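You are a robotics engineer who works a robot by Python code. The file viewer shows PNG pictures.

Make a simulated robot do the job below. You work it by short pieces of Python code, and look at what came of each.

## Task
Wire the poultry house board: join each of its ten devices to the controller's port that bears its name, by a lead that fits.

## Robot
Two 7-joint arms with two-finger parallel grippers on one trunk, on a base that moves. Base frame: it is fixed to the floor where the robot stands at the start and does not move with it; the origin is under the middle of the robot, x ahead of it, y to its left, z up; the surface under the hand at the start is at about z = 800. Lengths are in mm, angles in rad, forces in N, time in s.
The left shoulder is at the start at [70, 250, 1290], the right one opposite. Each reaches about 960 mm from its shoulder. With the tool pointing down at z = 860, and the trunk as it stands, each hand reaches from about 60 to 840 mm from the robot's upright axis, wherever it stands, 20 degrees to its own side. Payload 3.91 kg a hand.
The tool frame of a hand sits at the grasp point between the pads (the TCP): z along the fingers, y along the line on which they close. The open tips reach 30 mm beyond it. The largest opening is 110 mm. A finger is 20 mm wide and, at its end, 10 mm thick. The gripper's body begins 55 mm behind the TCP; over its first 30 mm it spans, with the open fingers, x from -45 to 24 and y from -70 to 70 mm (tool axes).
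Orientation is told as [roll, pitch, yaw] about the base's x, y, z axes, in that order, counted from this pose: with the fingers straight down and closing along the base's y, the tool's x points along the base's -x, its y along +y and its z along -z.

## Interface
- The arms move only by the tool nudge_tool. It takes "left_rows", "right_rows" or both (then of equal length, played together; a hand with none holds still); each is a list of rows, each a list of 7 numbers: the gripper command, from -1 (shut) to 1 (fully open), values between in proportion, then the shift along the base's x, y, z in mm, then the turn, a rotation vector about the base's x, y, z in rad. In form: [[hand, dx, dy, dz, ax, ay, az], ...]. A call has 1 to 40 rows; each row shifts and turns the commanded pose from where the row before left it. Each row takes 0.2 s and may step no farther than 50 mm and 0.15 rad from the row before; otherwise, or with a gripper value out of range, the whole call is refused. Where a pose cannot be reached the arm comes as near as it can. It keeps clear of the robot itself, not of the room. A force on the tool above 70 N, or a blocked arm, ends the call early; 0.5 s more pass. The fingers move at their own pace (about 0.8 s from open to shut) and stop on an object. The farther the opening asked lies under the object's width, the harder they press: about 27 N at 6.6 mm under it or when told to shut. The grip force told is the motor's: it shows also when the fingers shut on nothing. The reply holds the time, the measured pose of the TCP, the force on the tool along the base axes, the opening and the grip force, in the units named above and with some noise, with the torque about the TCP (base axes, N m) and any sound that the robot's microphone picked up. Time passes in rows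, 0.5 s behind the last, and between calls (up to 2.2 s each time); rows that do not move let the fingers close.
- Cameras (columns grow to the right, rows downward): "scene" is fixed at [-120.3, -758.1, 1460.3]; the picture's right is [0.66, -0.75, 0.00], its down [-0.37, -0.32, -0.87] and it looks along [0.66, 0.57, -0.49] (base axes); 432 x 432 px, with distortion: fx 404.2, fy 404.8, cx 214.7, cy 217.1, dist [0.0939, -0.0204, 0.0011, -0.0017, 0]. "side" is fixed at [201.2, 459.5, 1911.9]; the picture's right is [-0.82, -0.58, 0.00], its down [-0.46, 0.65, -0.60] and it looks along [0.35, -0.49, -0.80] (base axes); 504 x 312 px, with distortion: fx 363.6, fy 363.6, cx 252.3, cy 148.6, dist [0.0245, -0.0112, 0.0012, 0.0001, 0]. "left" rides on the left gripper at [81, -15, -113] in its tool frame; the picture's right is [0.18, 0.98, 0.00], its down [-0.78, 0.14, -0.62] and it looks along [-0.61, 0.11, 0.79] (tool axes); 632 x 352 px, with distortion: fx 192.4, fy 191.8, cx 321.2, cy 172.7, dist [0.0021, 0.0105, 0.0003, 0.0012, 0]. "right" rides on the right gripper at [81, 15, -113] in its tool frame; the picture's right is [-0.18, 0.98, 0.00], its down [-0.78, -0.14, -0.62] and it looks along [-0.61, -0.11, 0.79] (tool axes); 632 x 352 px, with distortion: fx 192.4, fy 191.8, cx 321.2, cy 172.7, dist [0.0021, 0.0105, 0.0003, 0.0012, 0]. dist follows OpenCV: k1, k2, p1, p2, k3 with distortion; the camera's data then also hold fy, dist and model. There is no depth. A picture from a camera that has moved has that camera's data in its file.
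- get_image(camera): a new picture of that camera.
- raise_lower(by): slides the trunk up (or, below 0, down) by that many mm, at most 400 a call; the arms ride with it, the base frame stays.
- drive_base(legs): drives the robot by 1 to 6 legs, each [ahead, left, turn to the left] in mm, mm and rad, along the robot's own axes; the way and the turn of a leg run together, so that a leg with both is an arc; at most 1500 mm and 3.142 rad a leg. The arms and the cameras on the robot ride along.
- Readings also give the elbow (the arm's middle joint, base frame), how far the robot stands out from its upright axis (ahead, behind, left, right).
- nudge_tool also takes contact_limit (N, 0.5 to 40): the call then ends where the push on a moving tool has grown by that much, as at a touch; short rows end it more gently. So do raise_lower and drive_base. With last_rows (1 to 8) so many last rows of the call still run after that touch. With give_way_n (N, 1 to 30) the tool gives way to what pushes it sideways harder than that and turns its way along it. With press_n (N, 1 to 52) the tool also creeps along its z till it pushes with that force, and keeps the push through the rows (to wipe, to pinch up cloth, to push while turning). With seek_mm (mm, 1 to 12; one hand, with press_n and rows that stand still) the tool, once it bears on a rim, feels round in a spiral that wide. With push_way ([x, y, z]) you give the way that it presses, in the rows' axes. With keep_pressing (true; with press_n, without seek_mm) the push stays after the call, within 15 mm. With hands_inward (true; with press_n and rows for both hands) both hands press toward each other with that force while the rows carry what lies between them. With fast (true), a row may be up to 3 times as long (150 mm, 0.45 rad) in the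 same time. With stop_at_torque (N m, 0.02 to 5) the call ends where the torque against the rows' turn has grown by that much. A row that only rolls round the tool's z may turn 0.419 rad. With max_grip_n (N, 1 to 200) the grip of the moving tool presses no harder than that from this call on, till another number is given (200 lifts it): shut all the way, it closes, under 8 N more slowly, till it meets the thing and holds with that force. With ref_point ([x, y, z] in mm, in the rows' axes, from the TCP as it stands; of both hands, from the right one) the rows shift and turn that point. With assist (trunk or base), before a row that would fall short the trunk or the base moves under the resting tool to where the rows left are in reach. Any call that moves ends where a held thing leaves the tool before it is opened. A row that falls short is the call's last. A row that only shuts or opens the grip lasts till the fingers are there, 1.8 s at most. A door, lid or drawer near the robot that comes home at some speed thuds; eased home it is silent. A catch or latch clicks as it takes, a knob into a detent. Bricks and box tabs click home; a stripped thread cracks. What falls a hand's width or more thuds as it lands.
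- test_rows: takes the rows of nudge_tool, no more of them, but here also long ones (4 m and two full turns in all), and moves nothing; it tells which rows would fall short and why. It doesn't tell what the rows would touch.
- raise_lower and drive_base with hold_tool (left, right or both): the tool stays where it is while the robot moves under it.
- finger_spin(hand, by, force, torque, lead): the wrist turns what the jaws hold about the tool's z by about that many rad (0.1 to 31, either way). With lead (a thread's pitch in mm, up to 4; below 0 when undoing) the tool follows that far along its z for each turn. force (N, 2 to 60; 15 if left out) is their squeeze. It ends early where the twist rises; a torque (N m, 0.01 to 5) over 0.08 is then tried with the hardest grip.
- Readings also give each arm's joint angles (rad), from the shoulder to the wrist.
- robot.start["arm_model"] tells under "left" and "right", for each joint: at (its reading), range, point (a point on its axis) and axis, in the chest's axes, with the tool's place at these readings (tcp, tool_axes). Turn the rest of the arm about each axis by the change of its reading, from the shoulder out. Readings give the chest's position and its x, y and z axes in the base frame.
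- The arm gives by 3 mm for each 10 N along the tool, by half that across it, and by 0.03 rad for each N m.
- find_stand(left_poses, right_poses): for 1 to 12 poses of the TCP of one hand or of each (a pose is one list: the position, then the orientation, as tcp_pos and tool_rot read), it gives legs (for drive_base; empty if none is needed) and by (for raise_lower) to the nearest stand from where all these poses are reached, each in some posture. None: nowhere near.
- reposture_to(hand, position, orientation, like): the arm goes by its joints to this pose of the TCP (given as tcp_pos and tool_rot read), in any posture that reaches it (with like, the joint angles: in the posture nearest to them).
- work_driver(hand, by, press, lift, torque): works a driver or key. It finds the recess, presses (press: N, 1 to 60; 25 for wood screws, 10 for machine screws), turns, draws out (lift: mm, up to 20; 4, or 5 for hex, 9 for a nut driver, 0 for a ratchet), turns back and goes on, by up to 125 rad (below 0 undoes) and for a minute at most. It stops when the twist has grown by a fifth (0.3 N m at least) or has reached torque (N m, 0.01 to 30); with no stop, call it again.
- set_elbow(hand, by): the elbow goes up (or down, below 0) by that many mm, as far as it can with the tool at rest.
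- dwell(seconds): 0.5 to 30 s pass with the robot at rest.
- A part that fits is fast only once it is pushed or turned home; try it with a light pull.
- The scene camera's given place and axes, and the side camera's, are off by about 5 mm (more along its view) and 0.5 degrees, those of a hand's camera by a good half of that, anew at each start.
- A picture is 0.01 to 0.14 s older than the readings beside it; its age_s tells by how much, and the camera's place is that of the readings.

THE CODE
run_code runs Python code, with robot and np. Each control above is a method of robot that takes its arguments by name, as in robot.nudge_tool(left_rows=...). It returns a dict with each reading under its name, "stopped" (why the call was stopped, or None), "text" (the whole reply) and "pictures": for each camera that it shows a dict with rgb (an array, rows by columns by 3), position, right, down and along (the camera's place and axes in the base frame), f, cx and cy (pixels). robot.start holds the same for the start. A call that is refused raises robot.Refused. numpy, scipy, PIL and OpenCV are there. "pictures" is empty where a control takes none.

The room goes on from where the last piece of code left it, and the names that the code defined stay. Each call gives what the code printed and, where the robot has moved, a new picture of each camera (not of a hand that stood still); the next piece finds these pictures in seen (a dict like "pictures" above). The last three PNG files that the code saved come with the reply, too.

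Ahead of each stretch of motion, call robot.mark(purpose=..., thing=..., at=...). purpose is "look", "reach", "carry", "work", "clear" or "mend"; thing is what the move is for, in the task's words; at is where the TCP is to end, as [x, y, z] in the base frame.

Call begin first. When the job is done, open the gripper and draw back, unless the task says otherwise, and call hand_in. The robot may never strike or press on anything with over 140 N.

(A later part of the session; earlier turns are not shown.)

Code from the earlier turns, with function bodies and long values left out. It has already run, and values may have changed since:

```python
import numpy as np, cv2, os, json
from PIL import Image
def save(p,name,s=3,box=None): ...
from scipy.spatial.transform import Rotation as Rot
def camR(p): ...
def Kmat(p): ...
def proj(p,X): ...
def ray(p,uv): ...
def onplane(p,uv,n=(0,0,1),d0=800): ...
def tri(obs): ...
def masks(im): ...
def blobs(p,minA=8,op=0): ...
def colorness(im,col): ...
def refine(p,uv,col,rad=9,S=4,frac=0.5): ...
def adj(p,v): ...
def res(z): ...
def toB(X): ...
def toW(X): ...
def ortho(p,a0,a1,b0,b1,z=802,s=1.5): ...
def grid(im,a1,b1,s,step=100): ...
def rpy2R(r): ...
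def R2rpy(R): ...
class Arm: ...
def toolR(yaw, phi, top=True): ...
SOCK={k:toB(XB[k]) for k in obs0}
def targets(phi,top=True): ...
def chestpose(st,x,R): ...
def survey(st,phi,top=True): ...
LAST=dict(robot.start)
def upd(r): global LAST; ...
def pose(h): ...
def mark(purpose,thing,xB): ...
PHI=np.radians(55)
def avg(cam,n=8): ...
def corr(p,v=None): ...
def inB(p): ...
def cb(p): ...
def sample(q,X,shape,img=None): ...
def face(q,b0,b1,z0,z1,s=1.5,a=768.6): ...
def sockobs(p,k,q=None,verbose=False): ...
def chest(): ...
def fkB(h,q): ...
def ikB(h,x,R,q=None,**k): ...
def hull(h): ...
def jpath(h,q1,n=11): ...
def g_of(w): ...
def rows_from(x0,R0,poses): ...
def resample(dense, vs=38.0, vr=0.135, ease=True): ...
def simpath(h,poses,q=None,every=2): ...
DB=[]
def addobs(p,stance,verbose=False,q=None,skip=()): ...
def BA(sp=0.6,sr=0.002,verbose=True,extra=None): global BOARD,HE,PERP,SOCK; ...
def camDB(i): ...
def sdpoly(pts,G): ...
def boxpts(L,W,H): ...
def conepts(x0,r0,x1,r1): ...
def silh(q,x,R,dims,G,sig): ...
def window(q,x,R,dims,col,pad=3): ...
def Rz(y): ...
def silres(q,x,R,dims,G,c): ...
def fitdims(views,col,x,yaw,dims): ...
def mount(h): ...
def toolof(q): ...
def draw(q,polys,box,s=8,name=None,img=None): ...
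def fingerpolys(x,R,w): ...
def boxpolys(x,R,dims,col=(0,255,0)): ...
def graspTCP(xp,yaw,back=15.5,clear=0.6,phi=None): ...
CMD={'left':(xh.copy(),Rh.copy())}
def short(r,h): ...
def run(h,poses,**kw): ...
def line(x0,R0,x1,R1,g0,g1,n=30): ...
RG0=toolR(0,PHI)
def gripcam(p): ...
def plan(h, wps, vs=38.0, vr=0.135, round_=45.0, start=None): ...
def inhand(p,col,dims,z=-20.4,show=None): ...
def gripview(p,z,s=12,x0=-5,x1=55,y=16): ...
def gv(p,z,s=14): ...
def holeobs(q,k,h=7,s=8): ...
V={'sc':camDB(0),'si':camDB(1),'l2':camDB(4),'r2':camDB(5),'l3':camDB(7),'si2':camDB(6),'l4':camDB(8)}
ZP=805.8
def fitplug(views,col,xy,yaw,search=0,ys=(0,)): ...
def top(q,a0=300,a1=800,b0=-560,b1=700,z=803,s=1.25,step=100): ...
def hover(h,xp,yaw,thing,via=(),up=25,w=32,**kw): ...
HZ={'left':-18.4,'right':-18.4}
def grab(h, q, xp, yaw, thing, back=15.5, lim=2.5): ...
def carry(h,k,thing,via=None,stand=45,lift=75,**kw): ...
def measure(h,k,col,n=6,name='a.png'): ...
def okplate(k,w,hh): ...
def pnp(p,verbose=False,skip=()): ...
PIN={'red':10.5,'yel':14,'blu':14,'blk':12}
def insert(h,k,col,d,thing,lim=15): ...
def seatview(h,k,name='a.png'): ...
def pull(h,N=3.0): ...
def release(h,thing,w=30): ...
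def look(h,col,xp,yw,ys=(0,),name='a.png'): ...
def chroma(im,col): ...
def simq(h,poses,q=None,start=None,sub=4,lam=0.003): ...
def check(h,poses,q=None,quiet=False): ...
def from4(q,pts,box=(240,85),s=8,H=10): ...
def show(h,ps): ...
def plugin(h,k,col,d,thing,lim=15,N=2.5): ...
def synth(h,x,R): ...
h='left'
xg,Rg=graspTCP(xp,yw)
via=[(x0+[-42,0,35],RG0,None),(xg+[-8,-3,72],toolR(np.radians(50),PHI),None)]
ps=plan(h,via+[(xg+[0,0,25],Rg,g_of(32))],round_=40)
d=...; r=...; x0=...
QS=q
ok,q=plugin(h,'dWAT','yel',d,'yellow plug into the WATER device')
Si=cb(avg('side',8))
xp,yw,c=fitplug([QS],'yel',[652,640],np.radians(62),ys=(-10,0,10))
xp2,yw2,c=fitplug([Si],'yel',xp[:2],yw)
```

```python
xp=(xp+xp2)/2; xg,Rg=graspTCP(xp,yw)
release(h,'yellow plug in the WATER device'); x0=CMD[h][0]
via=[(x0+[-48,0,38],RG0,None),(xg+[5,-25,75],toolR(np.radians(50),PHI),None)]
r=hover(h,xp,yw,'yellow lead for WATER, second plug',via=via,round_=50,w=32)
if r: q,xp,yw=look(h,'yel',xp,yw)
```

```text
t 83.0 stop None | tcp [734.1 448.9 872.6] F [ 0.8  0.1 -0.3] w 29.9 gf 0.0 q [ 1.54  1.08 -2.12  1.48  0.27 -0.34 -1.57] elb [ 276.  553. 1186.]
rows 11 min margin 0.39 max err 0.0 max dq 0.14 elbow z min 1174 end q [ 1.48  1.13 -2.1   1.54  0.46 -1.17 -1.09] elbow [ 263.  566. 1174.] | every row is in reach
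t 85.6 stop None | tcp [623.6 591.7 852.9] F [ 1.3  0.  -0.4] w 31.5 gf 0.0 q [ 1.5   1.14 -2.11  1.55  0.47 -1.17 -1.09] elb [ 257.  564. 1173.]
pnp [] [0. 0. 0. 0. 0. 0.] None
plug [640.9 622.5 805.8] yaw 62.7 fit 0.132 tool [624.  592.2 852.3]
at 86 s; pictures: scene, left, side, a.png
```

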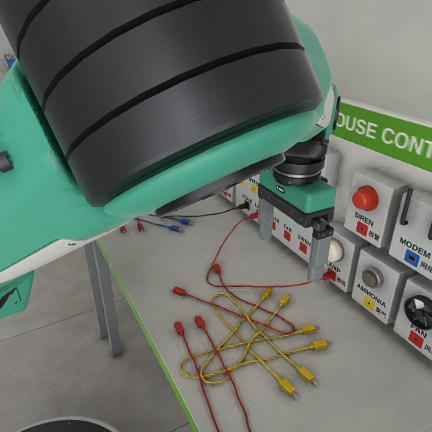

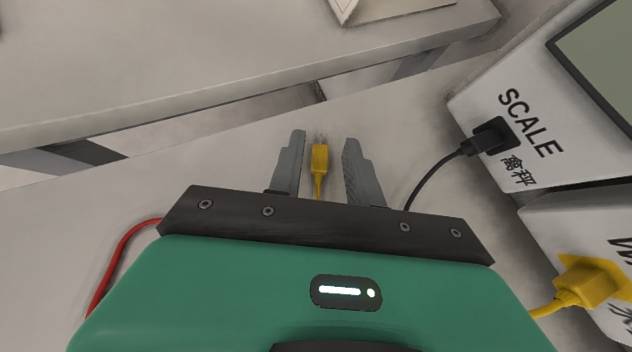

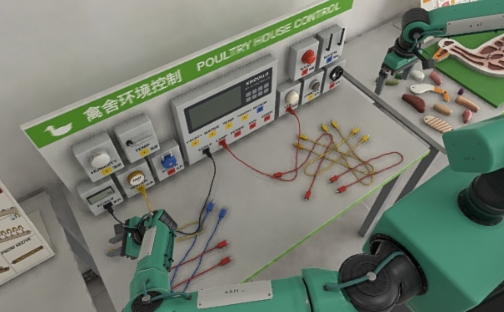

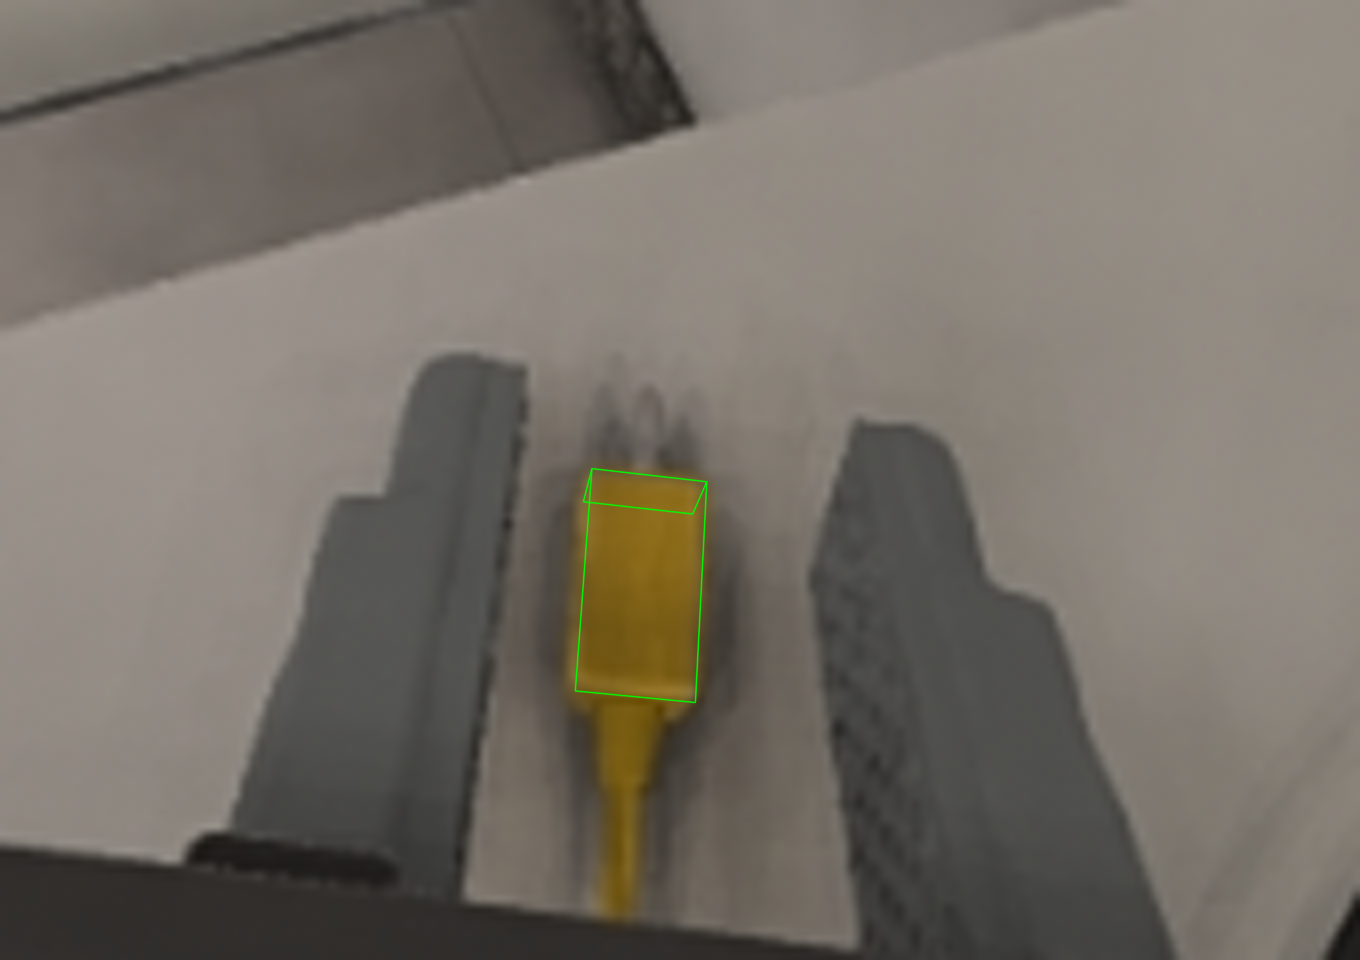

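```python
ok=grab(h,q,xp,yw,'yellow lead for WATER, second plug')
if ok:
    x0,R0=CMD[h]; xs_=SOCK['cWAT']-[34.3+47,0,HZ[h]]
    r=carry(h,'cWAT','yellow lead, plug to the WATER port',via=[(x0+[-15,-25,110],None,None),(np.array([600,380,1000.]),toolR(np.radians(25),PHI),None),(xs_+[-35,35,15],RG0,None)],stand=47)
    if r: d,q=measure(h,'cWAT','yel')
Si=cb(avg('side',8)); Sc=cb(avg('scene',8)); Image.fromarray(np.hstack([top(Si,320,800,200,700,804,2,50),top(Sc,320,800,100,450,804,2,50)])).save('b.png')
```

```text
grab correction [ 1.2 -0.3  0. ] turn 2.3 deg down -27.7
t 87.8 stop stopped in row 8 (left hand): the force on the tool changed by as much as was asked; the commanded pose now lies on the row's line, as far along as the tool got | tcp [624.8 591.4 824.6] F [ 1.4 -0.   1.6] w 31.4 gf 0.0 q [ 1.44  1.09 -2.1   1.48  0.47 -1.18 -1.03] elb [ 275.  555. 1163.]
   >> stopped in row 8 (left hand): the force on the tool changed by as much as was asked; the commanded pose now lies on the row's line, as far along as the tool got
t 88.4 stop None | tcp [624.2 591.5 826.8] F [-0.4 -0.3  2. ] w 13.8 gf 27.2 q [ 1.44  1.09 -2.1   1.48  0.47 -1.18 -1.03] elb [ 275.  555. 1163.]
rows 16 min margin 0.38 max err 0.0 max dq 0.10 elbow z min 1170 end q [ 1.62  0.74 -2.    1.91  0.4  -1.05 -1.45] elbow [ 385.  468. 1204.] | every row is in reach
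t 92.7 stop None | tcp [688.3 155.7 952.5] F [-0.3 -0.1 -0.2] w 13.8 gf 26.8 q [ 1.63  0.74 -2.    1.92  0.41 -1.05 -1.45] elb [ 382.  467. 1204.]
pnp ['cHUM', 'cWAT', 'cTEM', 'cAMM', 'cMOD', 'cDOS', 'cFAN', 'cSIR', 'dDOS'] [ 1.136 -0.297  0.329  0.     0.    -0.002] 0.19
hole off [ 0.   -0.08 -0.44] 4.7 4.6
in hand [ 34.38   0.29 -18.4 ] w 14.3 | tool [688.7 154.7 951.8] rot err [ 0.007  0.003 -0.002] | to go [45.28  2.78  1.46]
at 93 s; pictures: scene, left, side, a.png, b.png
```

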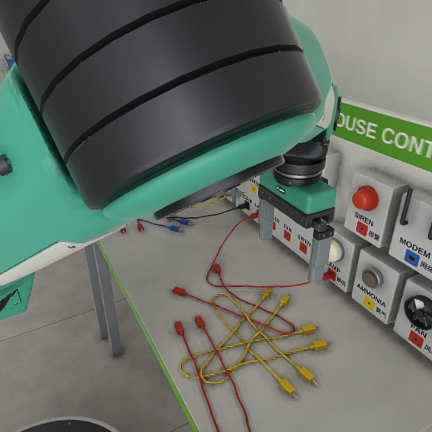

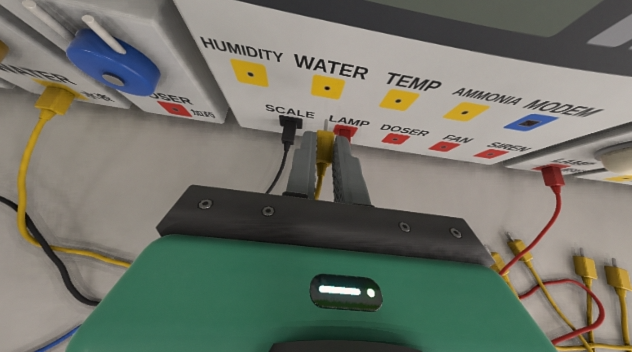

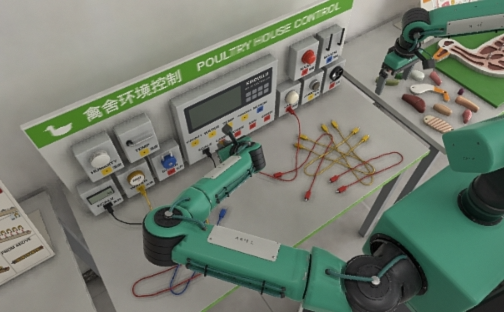

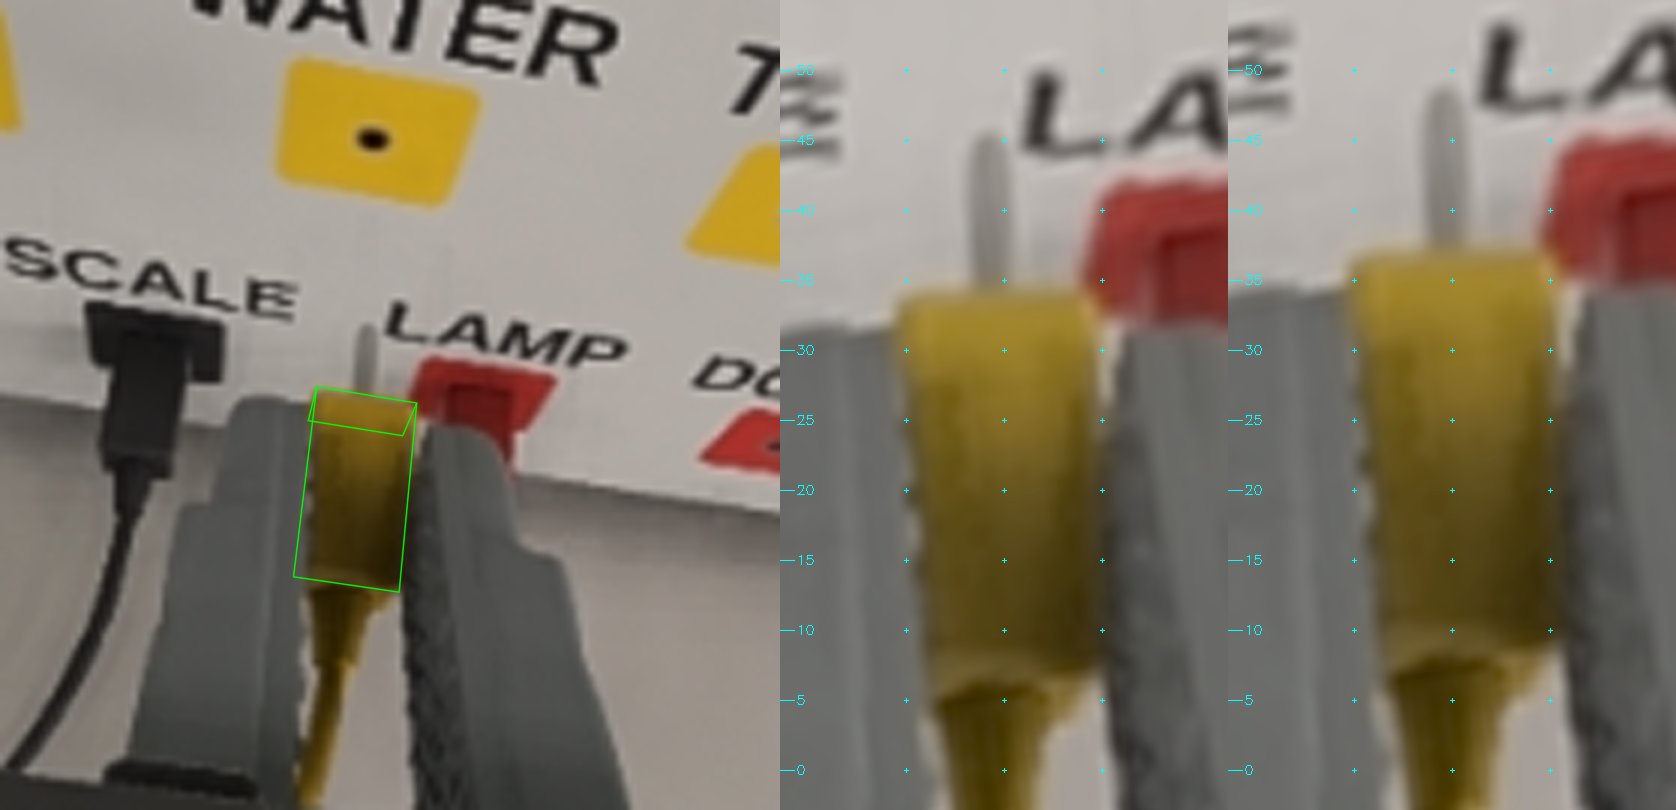

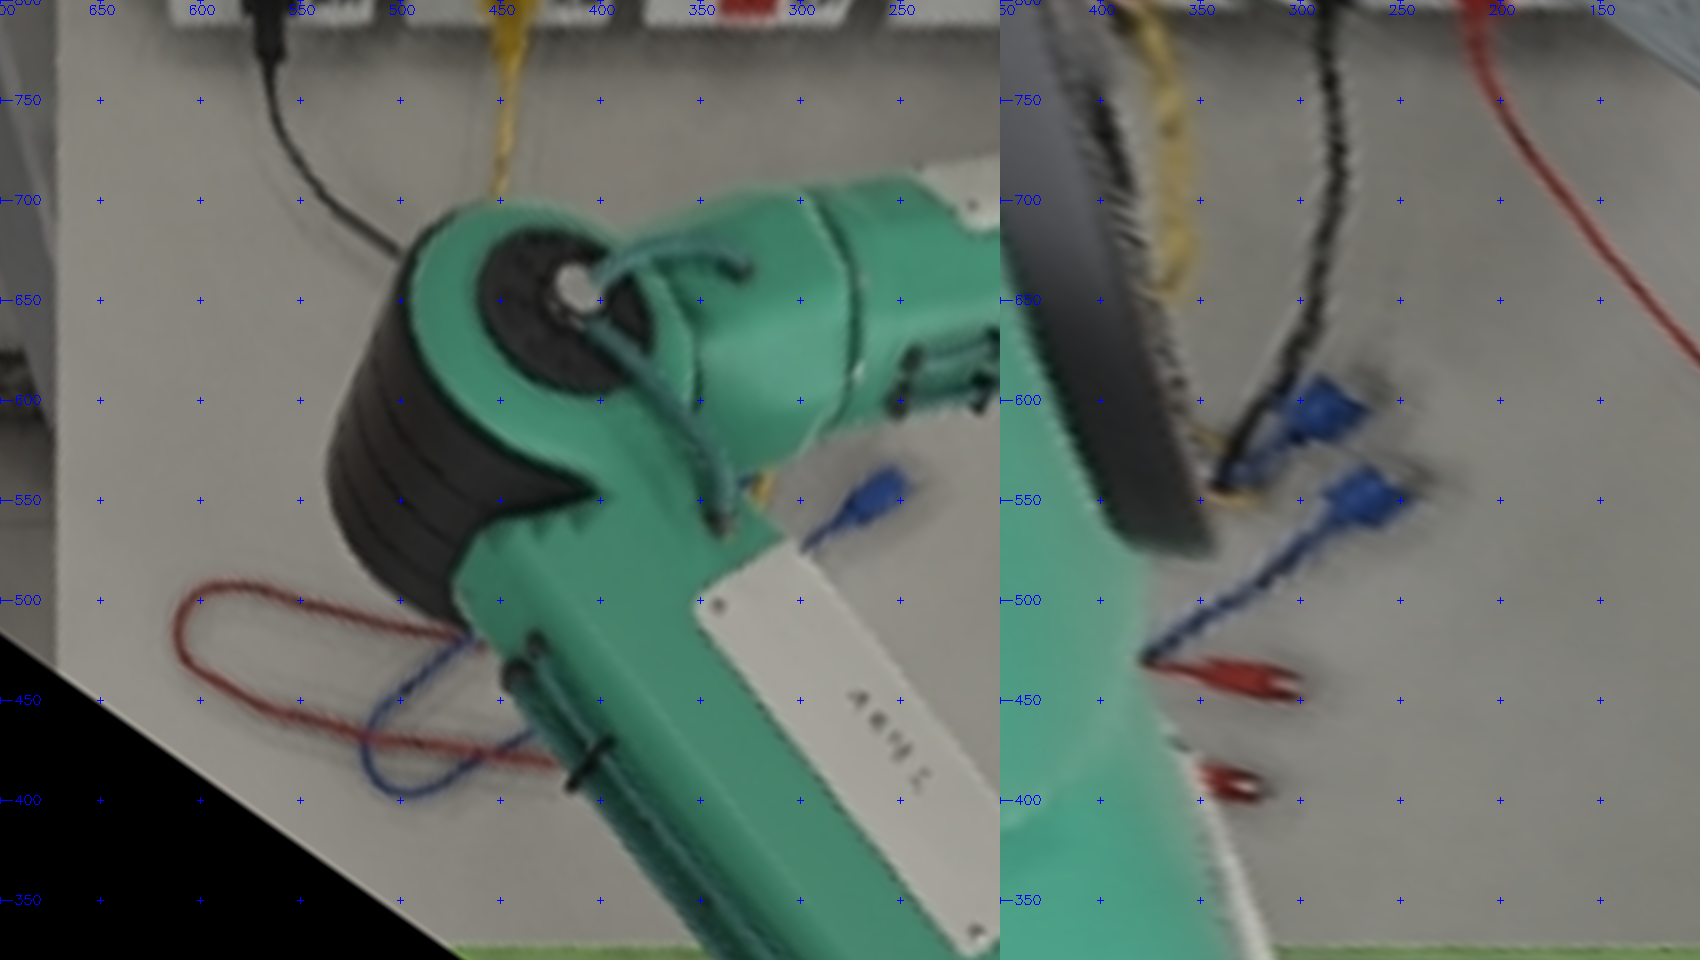

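```python
DB.append((q['raw'],1,q['obs']))
ok,q=plugin(h,'cWAT','yel',d+[0,-.2,0],'yellow plug into the WATER port'); print(ok)
Si=cb(avg('side',8)); Sc=cb(avg('scene',8))
for nm,xy,y in(('R2b',[406,330],-95),('R2a',[457,309],-95)):
    for vs in([V['si'],V['si2']],):
        xp,yw,c=fitplug(vs,'red',xy,np.radians(y)); print(nm,xp,np.degrees(yw),c)
```

```text
t 96.1 stop stopped in row 11 (left hand): the force on the tool changed by as much as was asked; the commanded pose now lies on the row's line, as far along as the tool got | tcp [733.5 158.6 954.8] F [-3.4 -1.  -1.2] w 13.8 gf 26.9 q [ 1.63  0.7  -1.98  1.77  0.47 -0.95 -1.52] elb [ 391.  454. 1204.]
   >> heard: snap
   >> stopped in row 11 (left hand): the force on the tool changed by as much as was asked; the commanded pose now lies on the row's line, as far along as the tool got
went 45.3 of 45.3 snap
pnp ['cHUM', 'cTEM', 'cAMM', 'cMOD', 'cDOS', 'cFAN', 'cSIR', 'dDOS'] [ 1.252  0.659  1.211  0.001  0.001 -0.001] 0.14
tool [734.2 157.8 953.3] rel socket [ 34.1   0.1 -18.3]
t 96.7 stop None | tcp [733.4 158.4 954.4] F [ 3.8 -3.  -2.7] w 13.8 gf 26.8 q [ 1.62  0.7  -1.98  1.77  0.46 -0.96 -1.51] elb [ 392.  453. 1201.]
   >> left_mean force: [1.03, -3.32, -2.38]
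   >> right_mean force: [0.3, -0.45, 0.0]
pull 3.8 N, moved -0.2 of -2.8
True
R2b [407.415 327.126 805.8  ] -95.40751344093187 0.09022480205642121
R2a [457.313 308.737 805.8  ] -98.17391616248699 0.3406050155476145
at 97 s; pictures: scene, left, side, a.png
```

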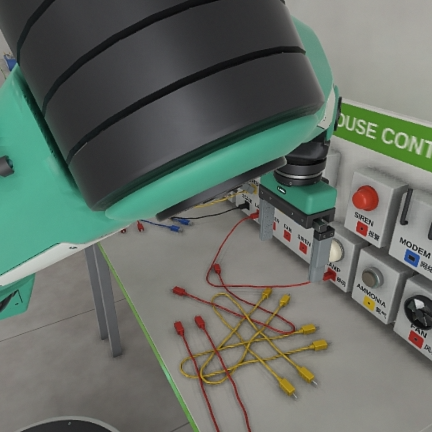

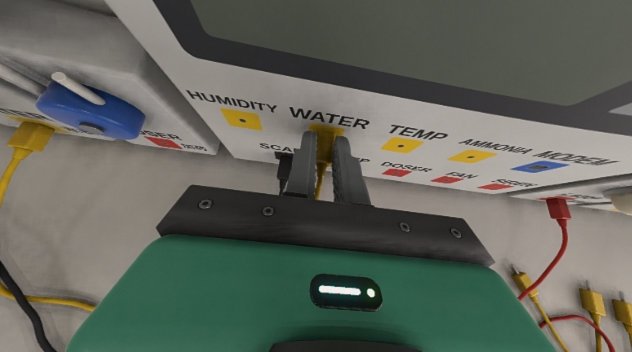

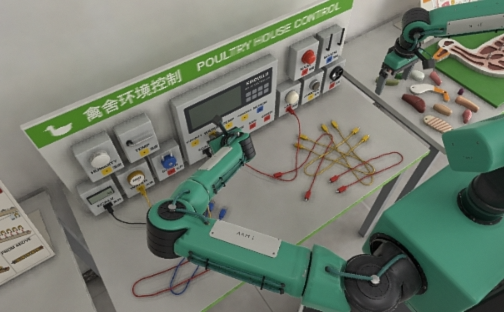

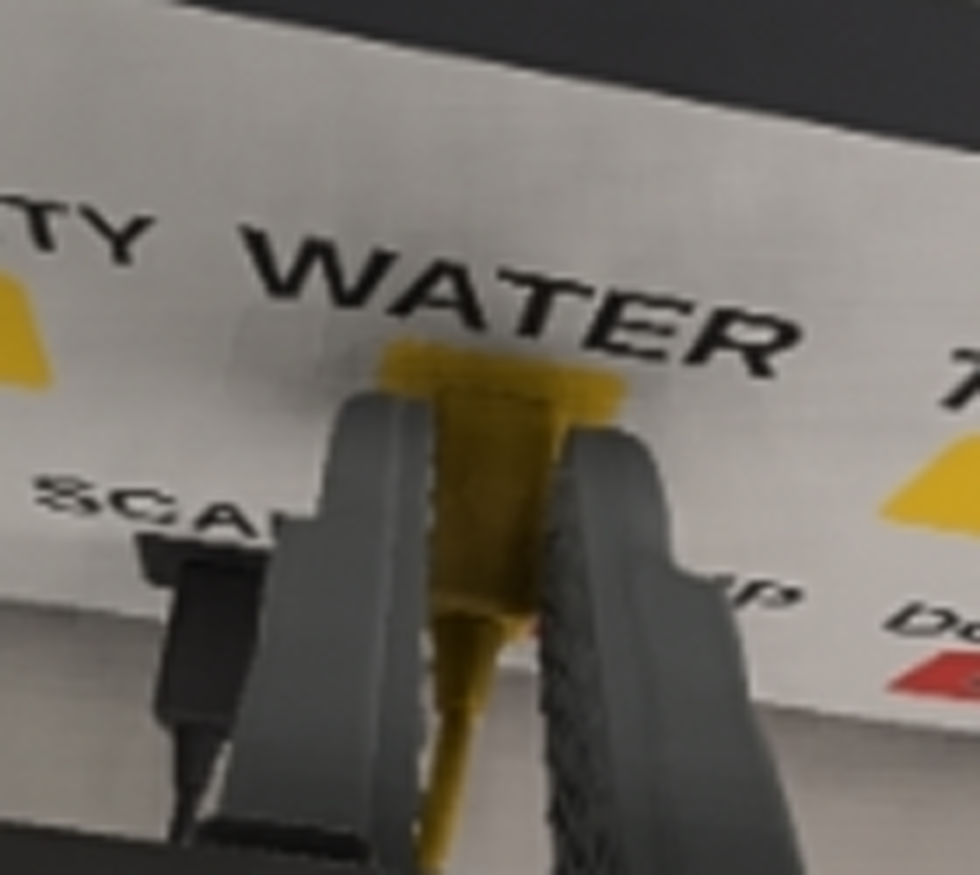

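```python
xp,yw=np.array([407.4,327.1,ZP]),np.radians(-95.4); xg,Rg=graspTCP(xp,yw)
release(h,'yellow plug in the WATER port'); x0=CMD[h][0]
via=[(x0+[-60,0,42],RG0,None),(np.array([520,280,970.]),toolR(np.radians(-55),PHI),None),(xg+[10,-5,75],Rg,None)]
ps=plan(h,via+[(xg+[0,0,25],Rg,g_of(32))],round_=60); show(h,ps)
r=hover(h,xp,yw,'red lead for DOSER, first plug',via=via,round_=60,w=32)
if r:
    q,xp,yw=look(h,'red',xp,yw)
    Si=cb(avg('side',8)); Image.fromarray(np.hstack([top(Si,400,800,100,550,804,2,50),top(q,400,800,100,550,804,2,50)])).save('b.png')
```

```text
t 97.8 stop None | tcp [733.4 159.7 955.7] F [ 0.3 -0.1 -1.2] w 29.8 gf 0.1 q [ 1.62  0.7  -1.98  1.77  0.46 -0.96 -1.51] elb [ 391.  455. 1202.]
[715. 160. 967.] [ 1.64  0.72 -1.98  1.84  0.46 -1.   -1.5 ] 0.07 0.0 [ 390.  462. 1210.]
[684. 162. 987.] [ 1.68  0.78 -1.98  1.96  0.47 -1.06 -1.5 ] 0.12 0.0 [ 376.  477. 1220.]
[658. 173. 993.] [ 1.71  0.86 -2.    2.04  0.46 -1.   -1.56] 0.09 0.0 [ 351.  502. 1224.]
[637. 188. 991.] [ 1.73  0.97 -2.04  2.1   0.44 -0.85 -1.66] 0.15 0.0 [ 319.  530. 1224.]
[616. 205. 987.] [ 1.76  1.07 -2.09  2.13  0.44 -0.68 -1.79] 0.17 0.0 [ 284.  553. 1224.]
[595. 221. 983.] [ 1.82  1.16 -2.17  2.15  0.5  -0.5  -1.96] 0.18 0.0 [ 250.  572. 1227.]
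[573. 238. 980.] [ 1.95  1.23 -2.33  2.15  0.65 -0.32 -2.2 ] 0.24 0.0 [ 221.  583. 1237.]
[552. 254. 975.] [ 2.25  1.23 -2.57  2.15  0.97 -0.11 -2.58] 0.38 65.5 [ 203.  584. 1273.]
[532. 270. 969.] [ 0.48  0.32 -2.57  2.51 -2.5  -2.01  3.  ] 5.58 452.6 [241. 328. 848.]
[512. 286. 961.] [ 2.12  1.43 -2.53  2.07  2.35 -0.4   2.04] 4.84 0.0 [ 146.  606. 1216.]
[493. 301. 950.] [ 2.07  1.48 -2.48  2.02  2.46 -0.56  1.81] 0.23 0.0 [ 131.  609. 1205.]
[474. 316. 938.] [ 2.04  1.49 -2.47  1.97  2.53 -0.71  1.63] 0.18 0.0 [ 125.  609. 1200.]
[455. 330. 925.] [ 2.01  1.5  -2.48  1.92  2.56 -0.85  1.48] 0.15 0.0 [ 124.  610. 1198.]
[436. 344. 912.] [ 1.99  1.49 -2.49  1.87  2.58 -0.97  1.35] 0.13 0.0 [ 127.  609. 1198.]
[421. 356. 892.] [ 1.94  1.46 -2.51  1.82  2.6  -1.05  1.22] 0.13 0.0 [ 138.  608. 1200.]
[413. 360. 864.] [ 1.88  1.43 -2.53  1.79  2.64 -1.01  1.13] 0.1 0.0 [ 148.  606. 1199.]
[411. 361. 851.] [ 1.84  1.41 -2.53  1.77  2.67 -0.99  1.08] 0.05 0.0 [ 155.  605. 1198.]
rows 17 min margin 0.00 max err 452.6 max dq 5.58 elbow z min 848 end q [ 1.84  1.41 -2.53  1.77  2.67 -0.99  1.08] elbow [ 155.  605. 1198.] | left hand would fall short: row 9, 10, 11, 12, 13, 14, 15 (row 9: joint 3, 7 at its end (1 is at the shoulder); short by 21.0 mm and 0.105 rad; another posture of the arm reaches the last pose; with assist the robot looks for a place from which the rows are in reach)
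at 98 s; pictures: scene, left, side
```

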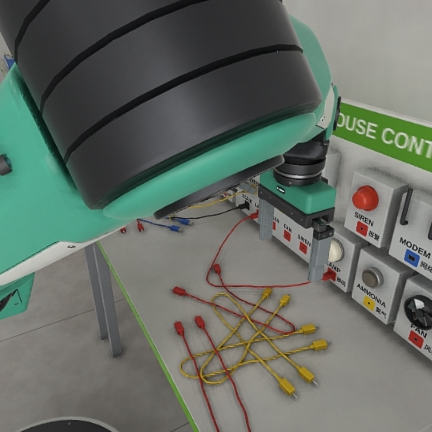

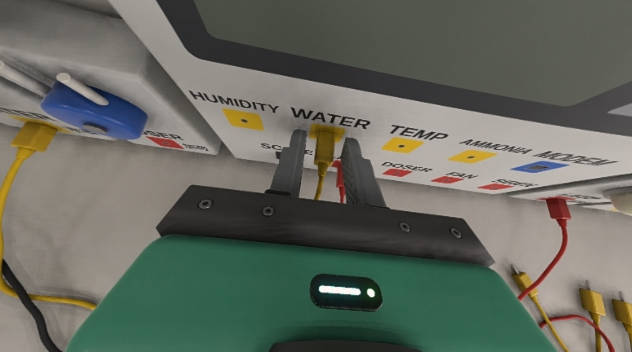

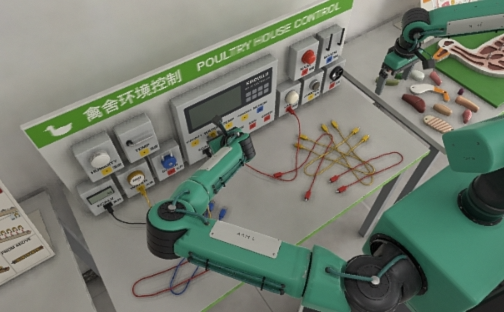

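```python
def bump(ps,delta,i0=1,i1=None,roll=0):
    n=len(ps); i1=n-2 if i1 is None else i1; out=[]
    for i,(x,R,g) in enumerate(ps):
        t=np.clip((i-i0)/max(i1-i0,1),0,1); s=np.sin(np.pi*t)
        out.append((x,Rot.from_rotvec(R[:,1]*delta*s).as_matrix()@R,g))   # about the closing line; >0 raises the fingers
    return out
def lowest(h,ps):
    B=np.array([[sx,sy,z] for sx in(-45,30) for sy in(-70,70) for z in(-55,-120)],float)
    return min((x+B@R.T)[:,2].min() for x,R,g in ps)
def okrows(h,ps,start=None):
    r=np.array(rows_from(*(CMD[h] if start is None else start),ps)); return np.linalg.norm(r[:,1:4],axis=1).max()<49.9 and np.linalg.norm(r[:,4:],axis=1).max()<0.1495
def best(h,wps,verbose=True,**kw):
    out=[]; qa=np.array(LAST[h+'_joint angles'])
    for dl in (0,8,-8,16,-16,24,-24):
        ps=bump(plan(h,wps,vr=0.135 if dl==0 else 0.125 if abs(dl)<10 else .11,**kw),np.radians(dl))
        if not okrows(h,ps) or lowest(h,ps)<818: continue
        o=simq(h,ps,sub=3); Q=np.array([qa]+[v[0] for v in o]); cost=np.linalg.norm(np.diff(Q,axis=0),axis=1).sum()+5*max(0,.25-min(v[4] for v in o))+max(v[2] for v in o)+abs(dl)*.012+3*max(0,max(v[1] for v in o)-.25)+.02*max(0,1000-min(v[3][2] for v in o))
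        out.append((cost,dl,ps))
        if verbose: print('pitch',dl,'cost %.2f'%cost,Q[-1].round(2))
        if dl==0 and max(v[1] for v in o)<.2 and min(v[4] for v in o)>.2 and max(v[2] for v in o)<1: break
    return min(out,key=lambda v:v[0])[2]
def go(h,wps,purpose,thing,at=None,**kw):
    ps=best(h,wps,**kw)
    if check(h,ps):
        mark(purpose,thing,ps[-1][0] if at is None else at)
        for i in range(0,len(ps),40):
            r=run(h,ps[i:i+40])
            if r['stopped']: break
        return r
    show(h,ps)
def hover(h,xp,yaw,thing,via=(),up=25,w=32,**kw):
    xg,Rg=graspTCP(xp,yaw); return go(h,list(via)+[(xg+[0,0,up],Rg,g_of(w))],'reach',thing,xg,**kw)
def carry(h,k,thing,via,stand=45,round_=70,**kw):
    xs_=SOCK[k]-[34.3+stand,0,HZ[h]]; return go(h,list(via)+[(xs_,RG0,None)],'carry',thing,round_=round_,**kw)
print(np.degrees(np.arcsin(-bump([(x0,RG0,0)]*5,.2,0,4)[2][1][2,2])))
via=[(x0+[-60,0,36],RG0,None),(np.array([520,280,945.]),toolR(np.radians(-55),PHI),None),(xg+[10,-5,65],Rg,None)]
ps=best(h,via+[(xg+[0,0,25],Rg,g_of(32))],round_=60); show(h,ps); check(h,ps)
```

```text
23.54084409738354
pitch 0 cost 410.84 [ 0.95  1.47 -1.54  1.77 -0.64  1.06 -1.93]
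pitch 8 cost 26.40 [ 1.87  1.41 -2.57  1.77 -0.46  0.99 -2.07]
pitch -8 cost 36.17 [-0.02  0.53  0.4   1.75  1.6  -2.01 -3.  ]
pitch 16 cost 6.13 [ 0.3   1.44 -0.83  1.77 -0.73  1.11 -1.86]
pitch -16 cost 32.20 [-0.02  0.53  0.4   1.75  1.6  -2.01 -3.  ]
pitch 24 cost 214.23 [ 2.06  1.45 -2.57  1.69 -2.86 -1.18  1.01]
pitch -24 cost 31.66 [-0.02  0.53  0.4   1.75  1.6  -2.01 -3.  ]
[715. 160. 966.] [ 1.64  0.72 -1.98  1.84  0.46 -1.   -1.5 ] 0.07 0.0 [ 390.  462. 1209.]
[683. 162. 982.] [ 1.67  0.77 -1.98  1.96  0.46 -1.06 -1.49] 0.12 0.0 [ 377.  477. 1218.]
[660. 171. 986.] [ 1.67  0.85 -2.    2.04  0.35 -1.02 -1.49] 0.11 0.0 [ 355.  500. 1214.]
[643. 183. 983.] [ 1.65  0.95 -2.02  2.1   0.23 -0.91 -1.51] 0.12 0.0 [ 328.  524. 1206.]
[627. 196. 977.] [ 1.62  1.04 -2.03  2.13  0.1  -0.77 -1.52] 0.14 0.0 [ 297.  547. 1198.]
[610. 209. 972.] [ 1.59  1.13 -2.03  2.14 -0.03 -0.62 -1.52] 0.15 0.0 [ 265.  565. 1190.]
[593. 222. 967.] [ 1.54  1.22 -2.01  2.14 -0.16 -0.45 -1.5 ] 0.17 0.0 [ 234.  580. 1182.]
[576. 236. 962.] [ 1.46  1.3  -1.94  2.13 -0.32 -0.28 -1.44] 0.17 0.0 [ 203.  592. 1174.]
[560. 249. 957.] [ 1.25  1.37 -1.73  2.11 -0.56 -0.09 -1.29] 0.24 0.0 [ 172.  599. 1160.]
[543. 262. 951.] [ 0.63  1.4  -1.07  2.07 -0.63  0.12 -1.32] 0.66 0.0 [ 138.  603. 1131.]
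[527. 275. 945.] [ 0.4   1.42 -0.84  2.03 -0.45  0.29 -1.56] 0.24 0.0 [ 122.  604. 1129.]
[511. 287. 938.] [ 0.34  1.44 -0.8   1.99 -0.38  0.44 -1.67] 0.15 0.0 [ 115.  606. 1136.]
[496. 298. 931.] [ 0.33  1.46 -0.8   1.95 -0.37  0.58 -1.72] 0.14 0.0 [ 112.  607. 1143.]
[481. 310. 924.] [ 0.33  1.47 -0.8   1.91 -0.41  0.72 -1.75] 0.13 0.0 [ 111.  608. 1146.]
[466. 321. 916.] [ 0.34  1.47 -0.81  1.87 -0.46  0.84 -1.76] 0.12 0.0 [ 111.  608. 1148.]
[451. 333. 908.] [ 0.35  1.47 -0.82  1.84 -0.52  0.96 -1.78] 0.11 0.0 [ 111.  608. 1148.]
[436. 344. 899.] [ 0.36  1.47 -0.83  1.81 -0.59  1.06 -1.8 ] 0.1 0.0 [ 112.  608. 1148.]
[424. 354. 889.] [ 0.38  1.46 -0.83  1.79 -0.67  1.15 -1.82] 0.09 0.0 [ 114.  607. 1144.]
[414. 360. 863.] [ 0.35  1.46 -0.86  1.79 -0.72  1.12 -1.84] 0.05 0.0 [ 112.  607. 1143.]
[411. 361. 851.] [ 0.34  1.45 -0.87  1.77 -0.72  1.11 -1.86] 0.02 0.0 [ 113.  607. 1139.]
rows 20 min margin 0.37 max err 0.0 max dq 0.66 elbow z min 1129 end q [ 0.34  1.45 -0.87  1.77 -0.72  1.11 -1.86] elbow [ 113.  607. 1139.] | every row is in reach
at 98 s; pictures: scene, side
```

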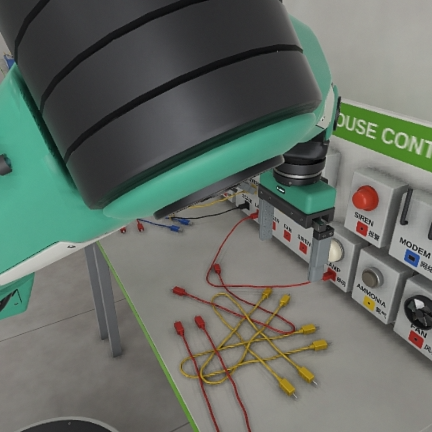

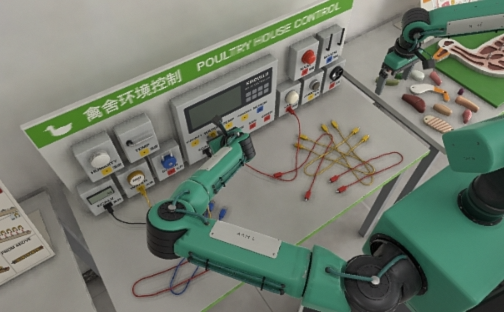

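```python
def best(h,wps,verbose=True,**kw):
    out={}; qa=np.array(LAST[h+'_joint angles'])
    def ev(dl):
        if dl in out: return
        for vr in (.135,.125,.115,.105,.095):
            ps=bump(plan(h,wps,vr=vr,**kw),np.radians(dl))
            if okrows(h,ps): break
        else: return
        if lowest(h,ps)<818: return
        o=simq(h,ps,sub=3); Q=np.array([qa]+[v[0] for v in o]); dq=max(v[1] for v in o); mg=min(v[4] for v in o); er=max(v[2] for v in o)
        cost=np.linalg.norm(np.diff(Q,axis=0),axis=1).sum()+5*max(0,.25-mg)+er+abs(dl)*.012+3*max(0,dq-.25)+.02*max(0,1000-min(v[3][2] for v in o))
        out[dl]=(cost,ps,dq,mg,er)
    ev(0)
    if 0 in out and out[0][2]<.2 and out[0][3]>.2 and out[0][4]<1: return out[0][1]
    for dl in (6,-6,12,-12,18,-18,24,-24): ev(dl)
    for st in (3,1.5,.75):
        b=min(out,key=lambda k:out[k][0]); ev(b+st); ev(b-st)
    b=min(out,key=lambda k:out[k][0])
    if verbose: print('pitch',b,'cost %.2f'%out[b][0])
    return out[b][1]
r=hover(h,xp,yw,'red lead for DOSER, first plug',via=via,round_=60,w=32)
if r:
    q,xp,yw=look(h,'red',xp,yw)
    Si=cb(avg('side',8)); Image.fromarray(np.hstack([top(Si,400,800,100,550,804,2,50),top(q,400,800,100,550,804,2,50)])).save('b.png')
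```

```text
pitch 11.25 cost 3.18
rows 17 min margin 0.35 max err 0.0 max dq 0.21 elbow z min 1183 end q [ 1.57  1.45 -2.22  1.77 -0.55  1.02 -2.  ] elbow [ 142.  607. 1183.] | every row is in reach
t 101.7 stop None | tcp [408.8 362.6 849.6] F [-0.8 -1.1  0.2] w 31.6 gf 0.1 q [ 1.57  1.45 -2.22  1.77 -0.55  1.02 -2.  ] elb [ 137.  606. 1183.]
pnp [] [0. 0. 0. 0. 0. 0.] None
plug [409.  329.5 805.8] yaw -96.1 fit 0.130 tool [409.6 362.2 847.3]
at 102 s; pictures: scene, left, side, a.png, b.png
```

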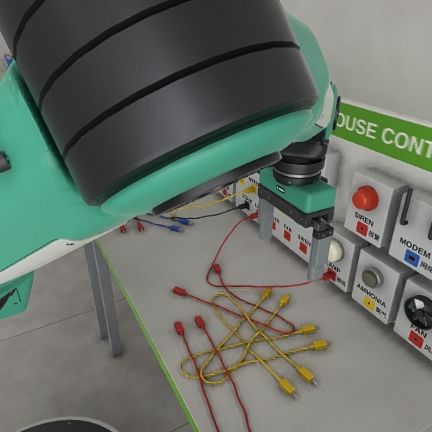

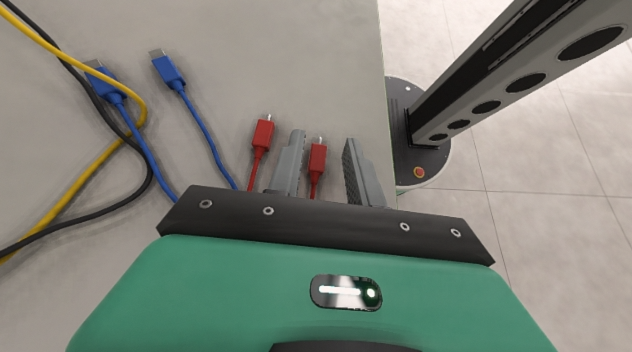

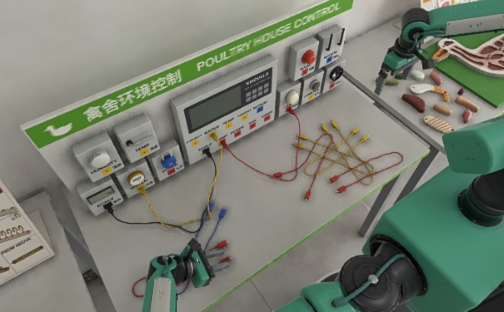

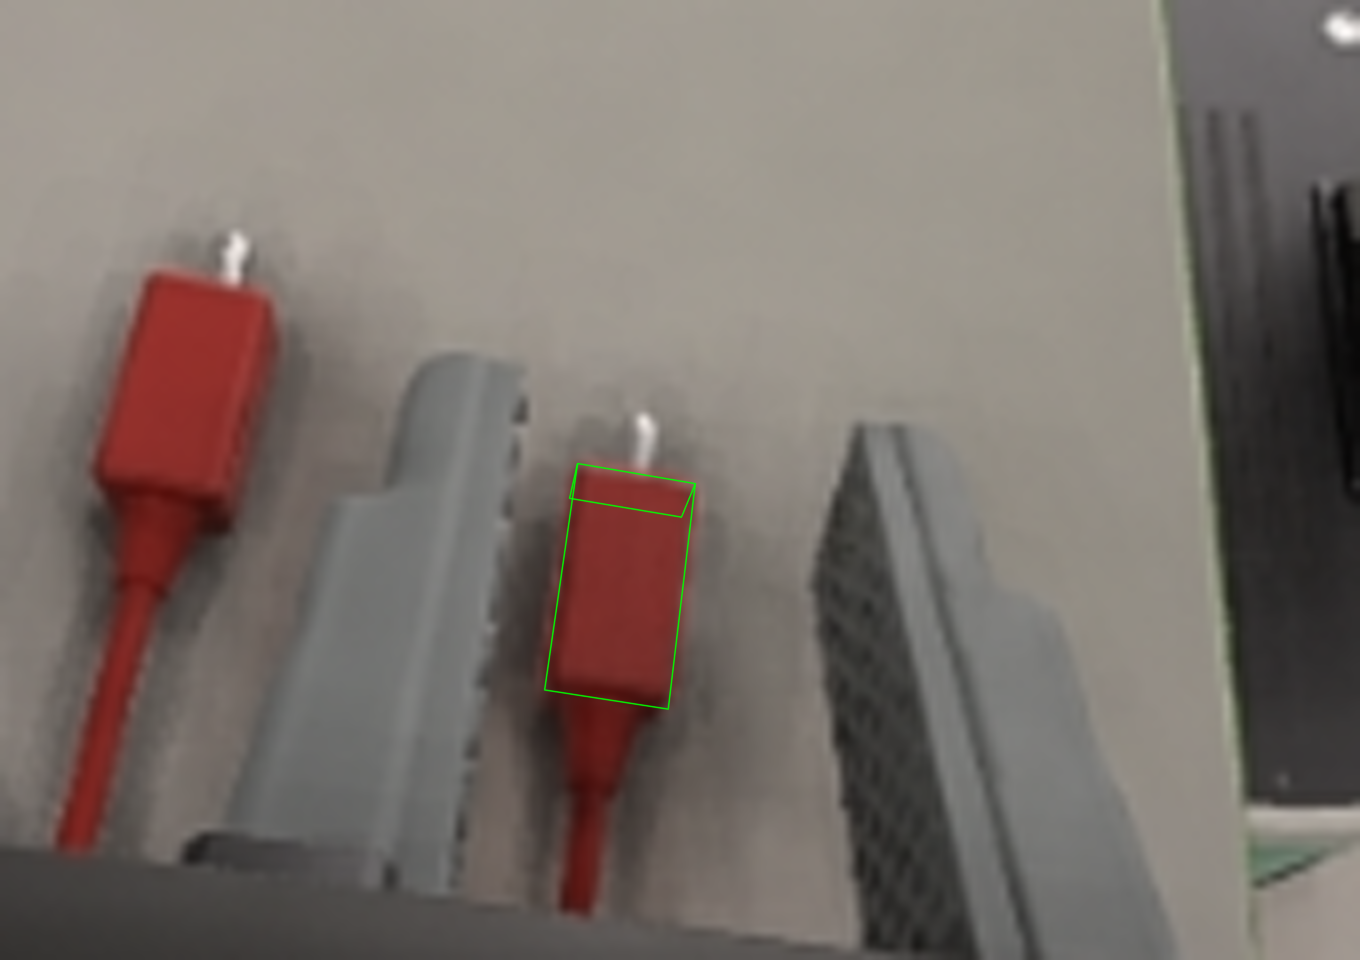

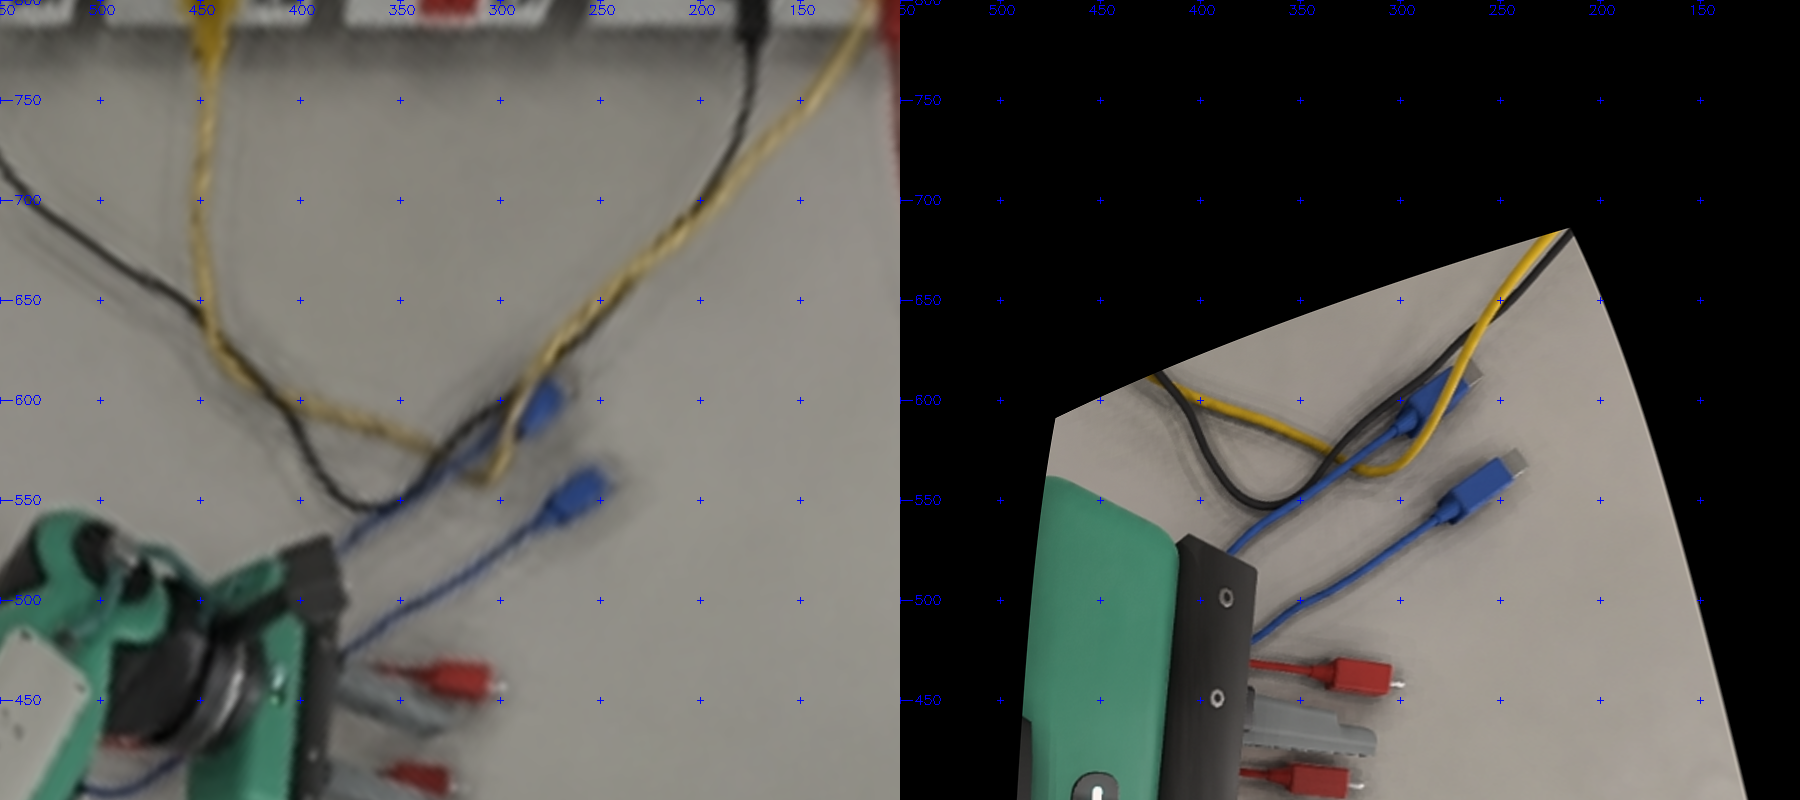

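```python
ok=grab(h,q,xp,yw,'red lead for DOSER, first plug')
if ok:
    x0,R0=CMD[h]; xs_=SOCK['dDOS']-[34.3+45,0,HZ[h]]
    r=carry(h,'dDOS','red lead, plug to the DOSER device',via=[(x0+[10,0,80],None,None),(xs_+[-50,8,35],RG0,None)])
    if r: d,q=measure(h,'dDOS','red')
```

```text
grab correction [3.1 1.5 0. ] turn 0.7 deg down -22.7
t 104.2 stop stopped in row 9 (left hand): the force on the tool changed by as much as was asked; the commanded pose now lies on the row's line, as far along as the tool got | tcp [413.3 362.6 825.3] F [ 0.9 -0.2  0.3] w 31.6 gf 0.1 q [ 1.42  1.41 -2.12  1.71 -0.52  1.01 -2.06] elb [ 155.  600. 1174.]
   >> stopped in row 9 (left hand): the force on the tool changed by as much as was asked; the commanded pose now lies on the row's line, as far along as the tool got
t 104.9 stop None | tcp [413.1 362.5 825.5] F [-0.5 -0.4  0.3] w 14.1 gf 27.2 q [ 1.42  1.41 -2.12  1.71 -0.52  1.01 -2.06] elb [ 155.  600. 1174.]
pitch 6 cost 2.63
rows 16 min margin 0.38 max err 0.0 max dq 0.17 elbow z min 1176 end q [ 1.57  1.01 -2.17  1.77  0.15 -0.66 -1.38] elbow [ 305.  540. 1185.] | every row is in reach
t 108.5 stop None | tcp [687.4 333.3 870.4] F [-0.5  0.1  0.1] w 14.2 gf 26.9 q [ 1.55  1.02 -2.13  1.77  0.16 -0.67 -1.42] elb [ 298.  542. 1179.]
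pnp ['dDOS'] [ 0.185  0.188  0.073  0.    -0.    -0.   ] 0.0
hole off [ 0.    0.11 -0.28] 6.2 5.9
in hand [ 35.12   0.21 -18.4 ] w 14.2 | tool [690.  332.  868.4] rot err [ 0.001 -0.001  0.002] | to go [43.16  0.31  1.63]
at 108 s; pictures: scene, left, side, a.png
```

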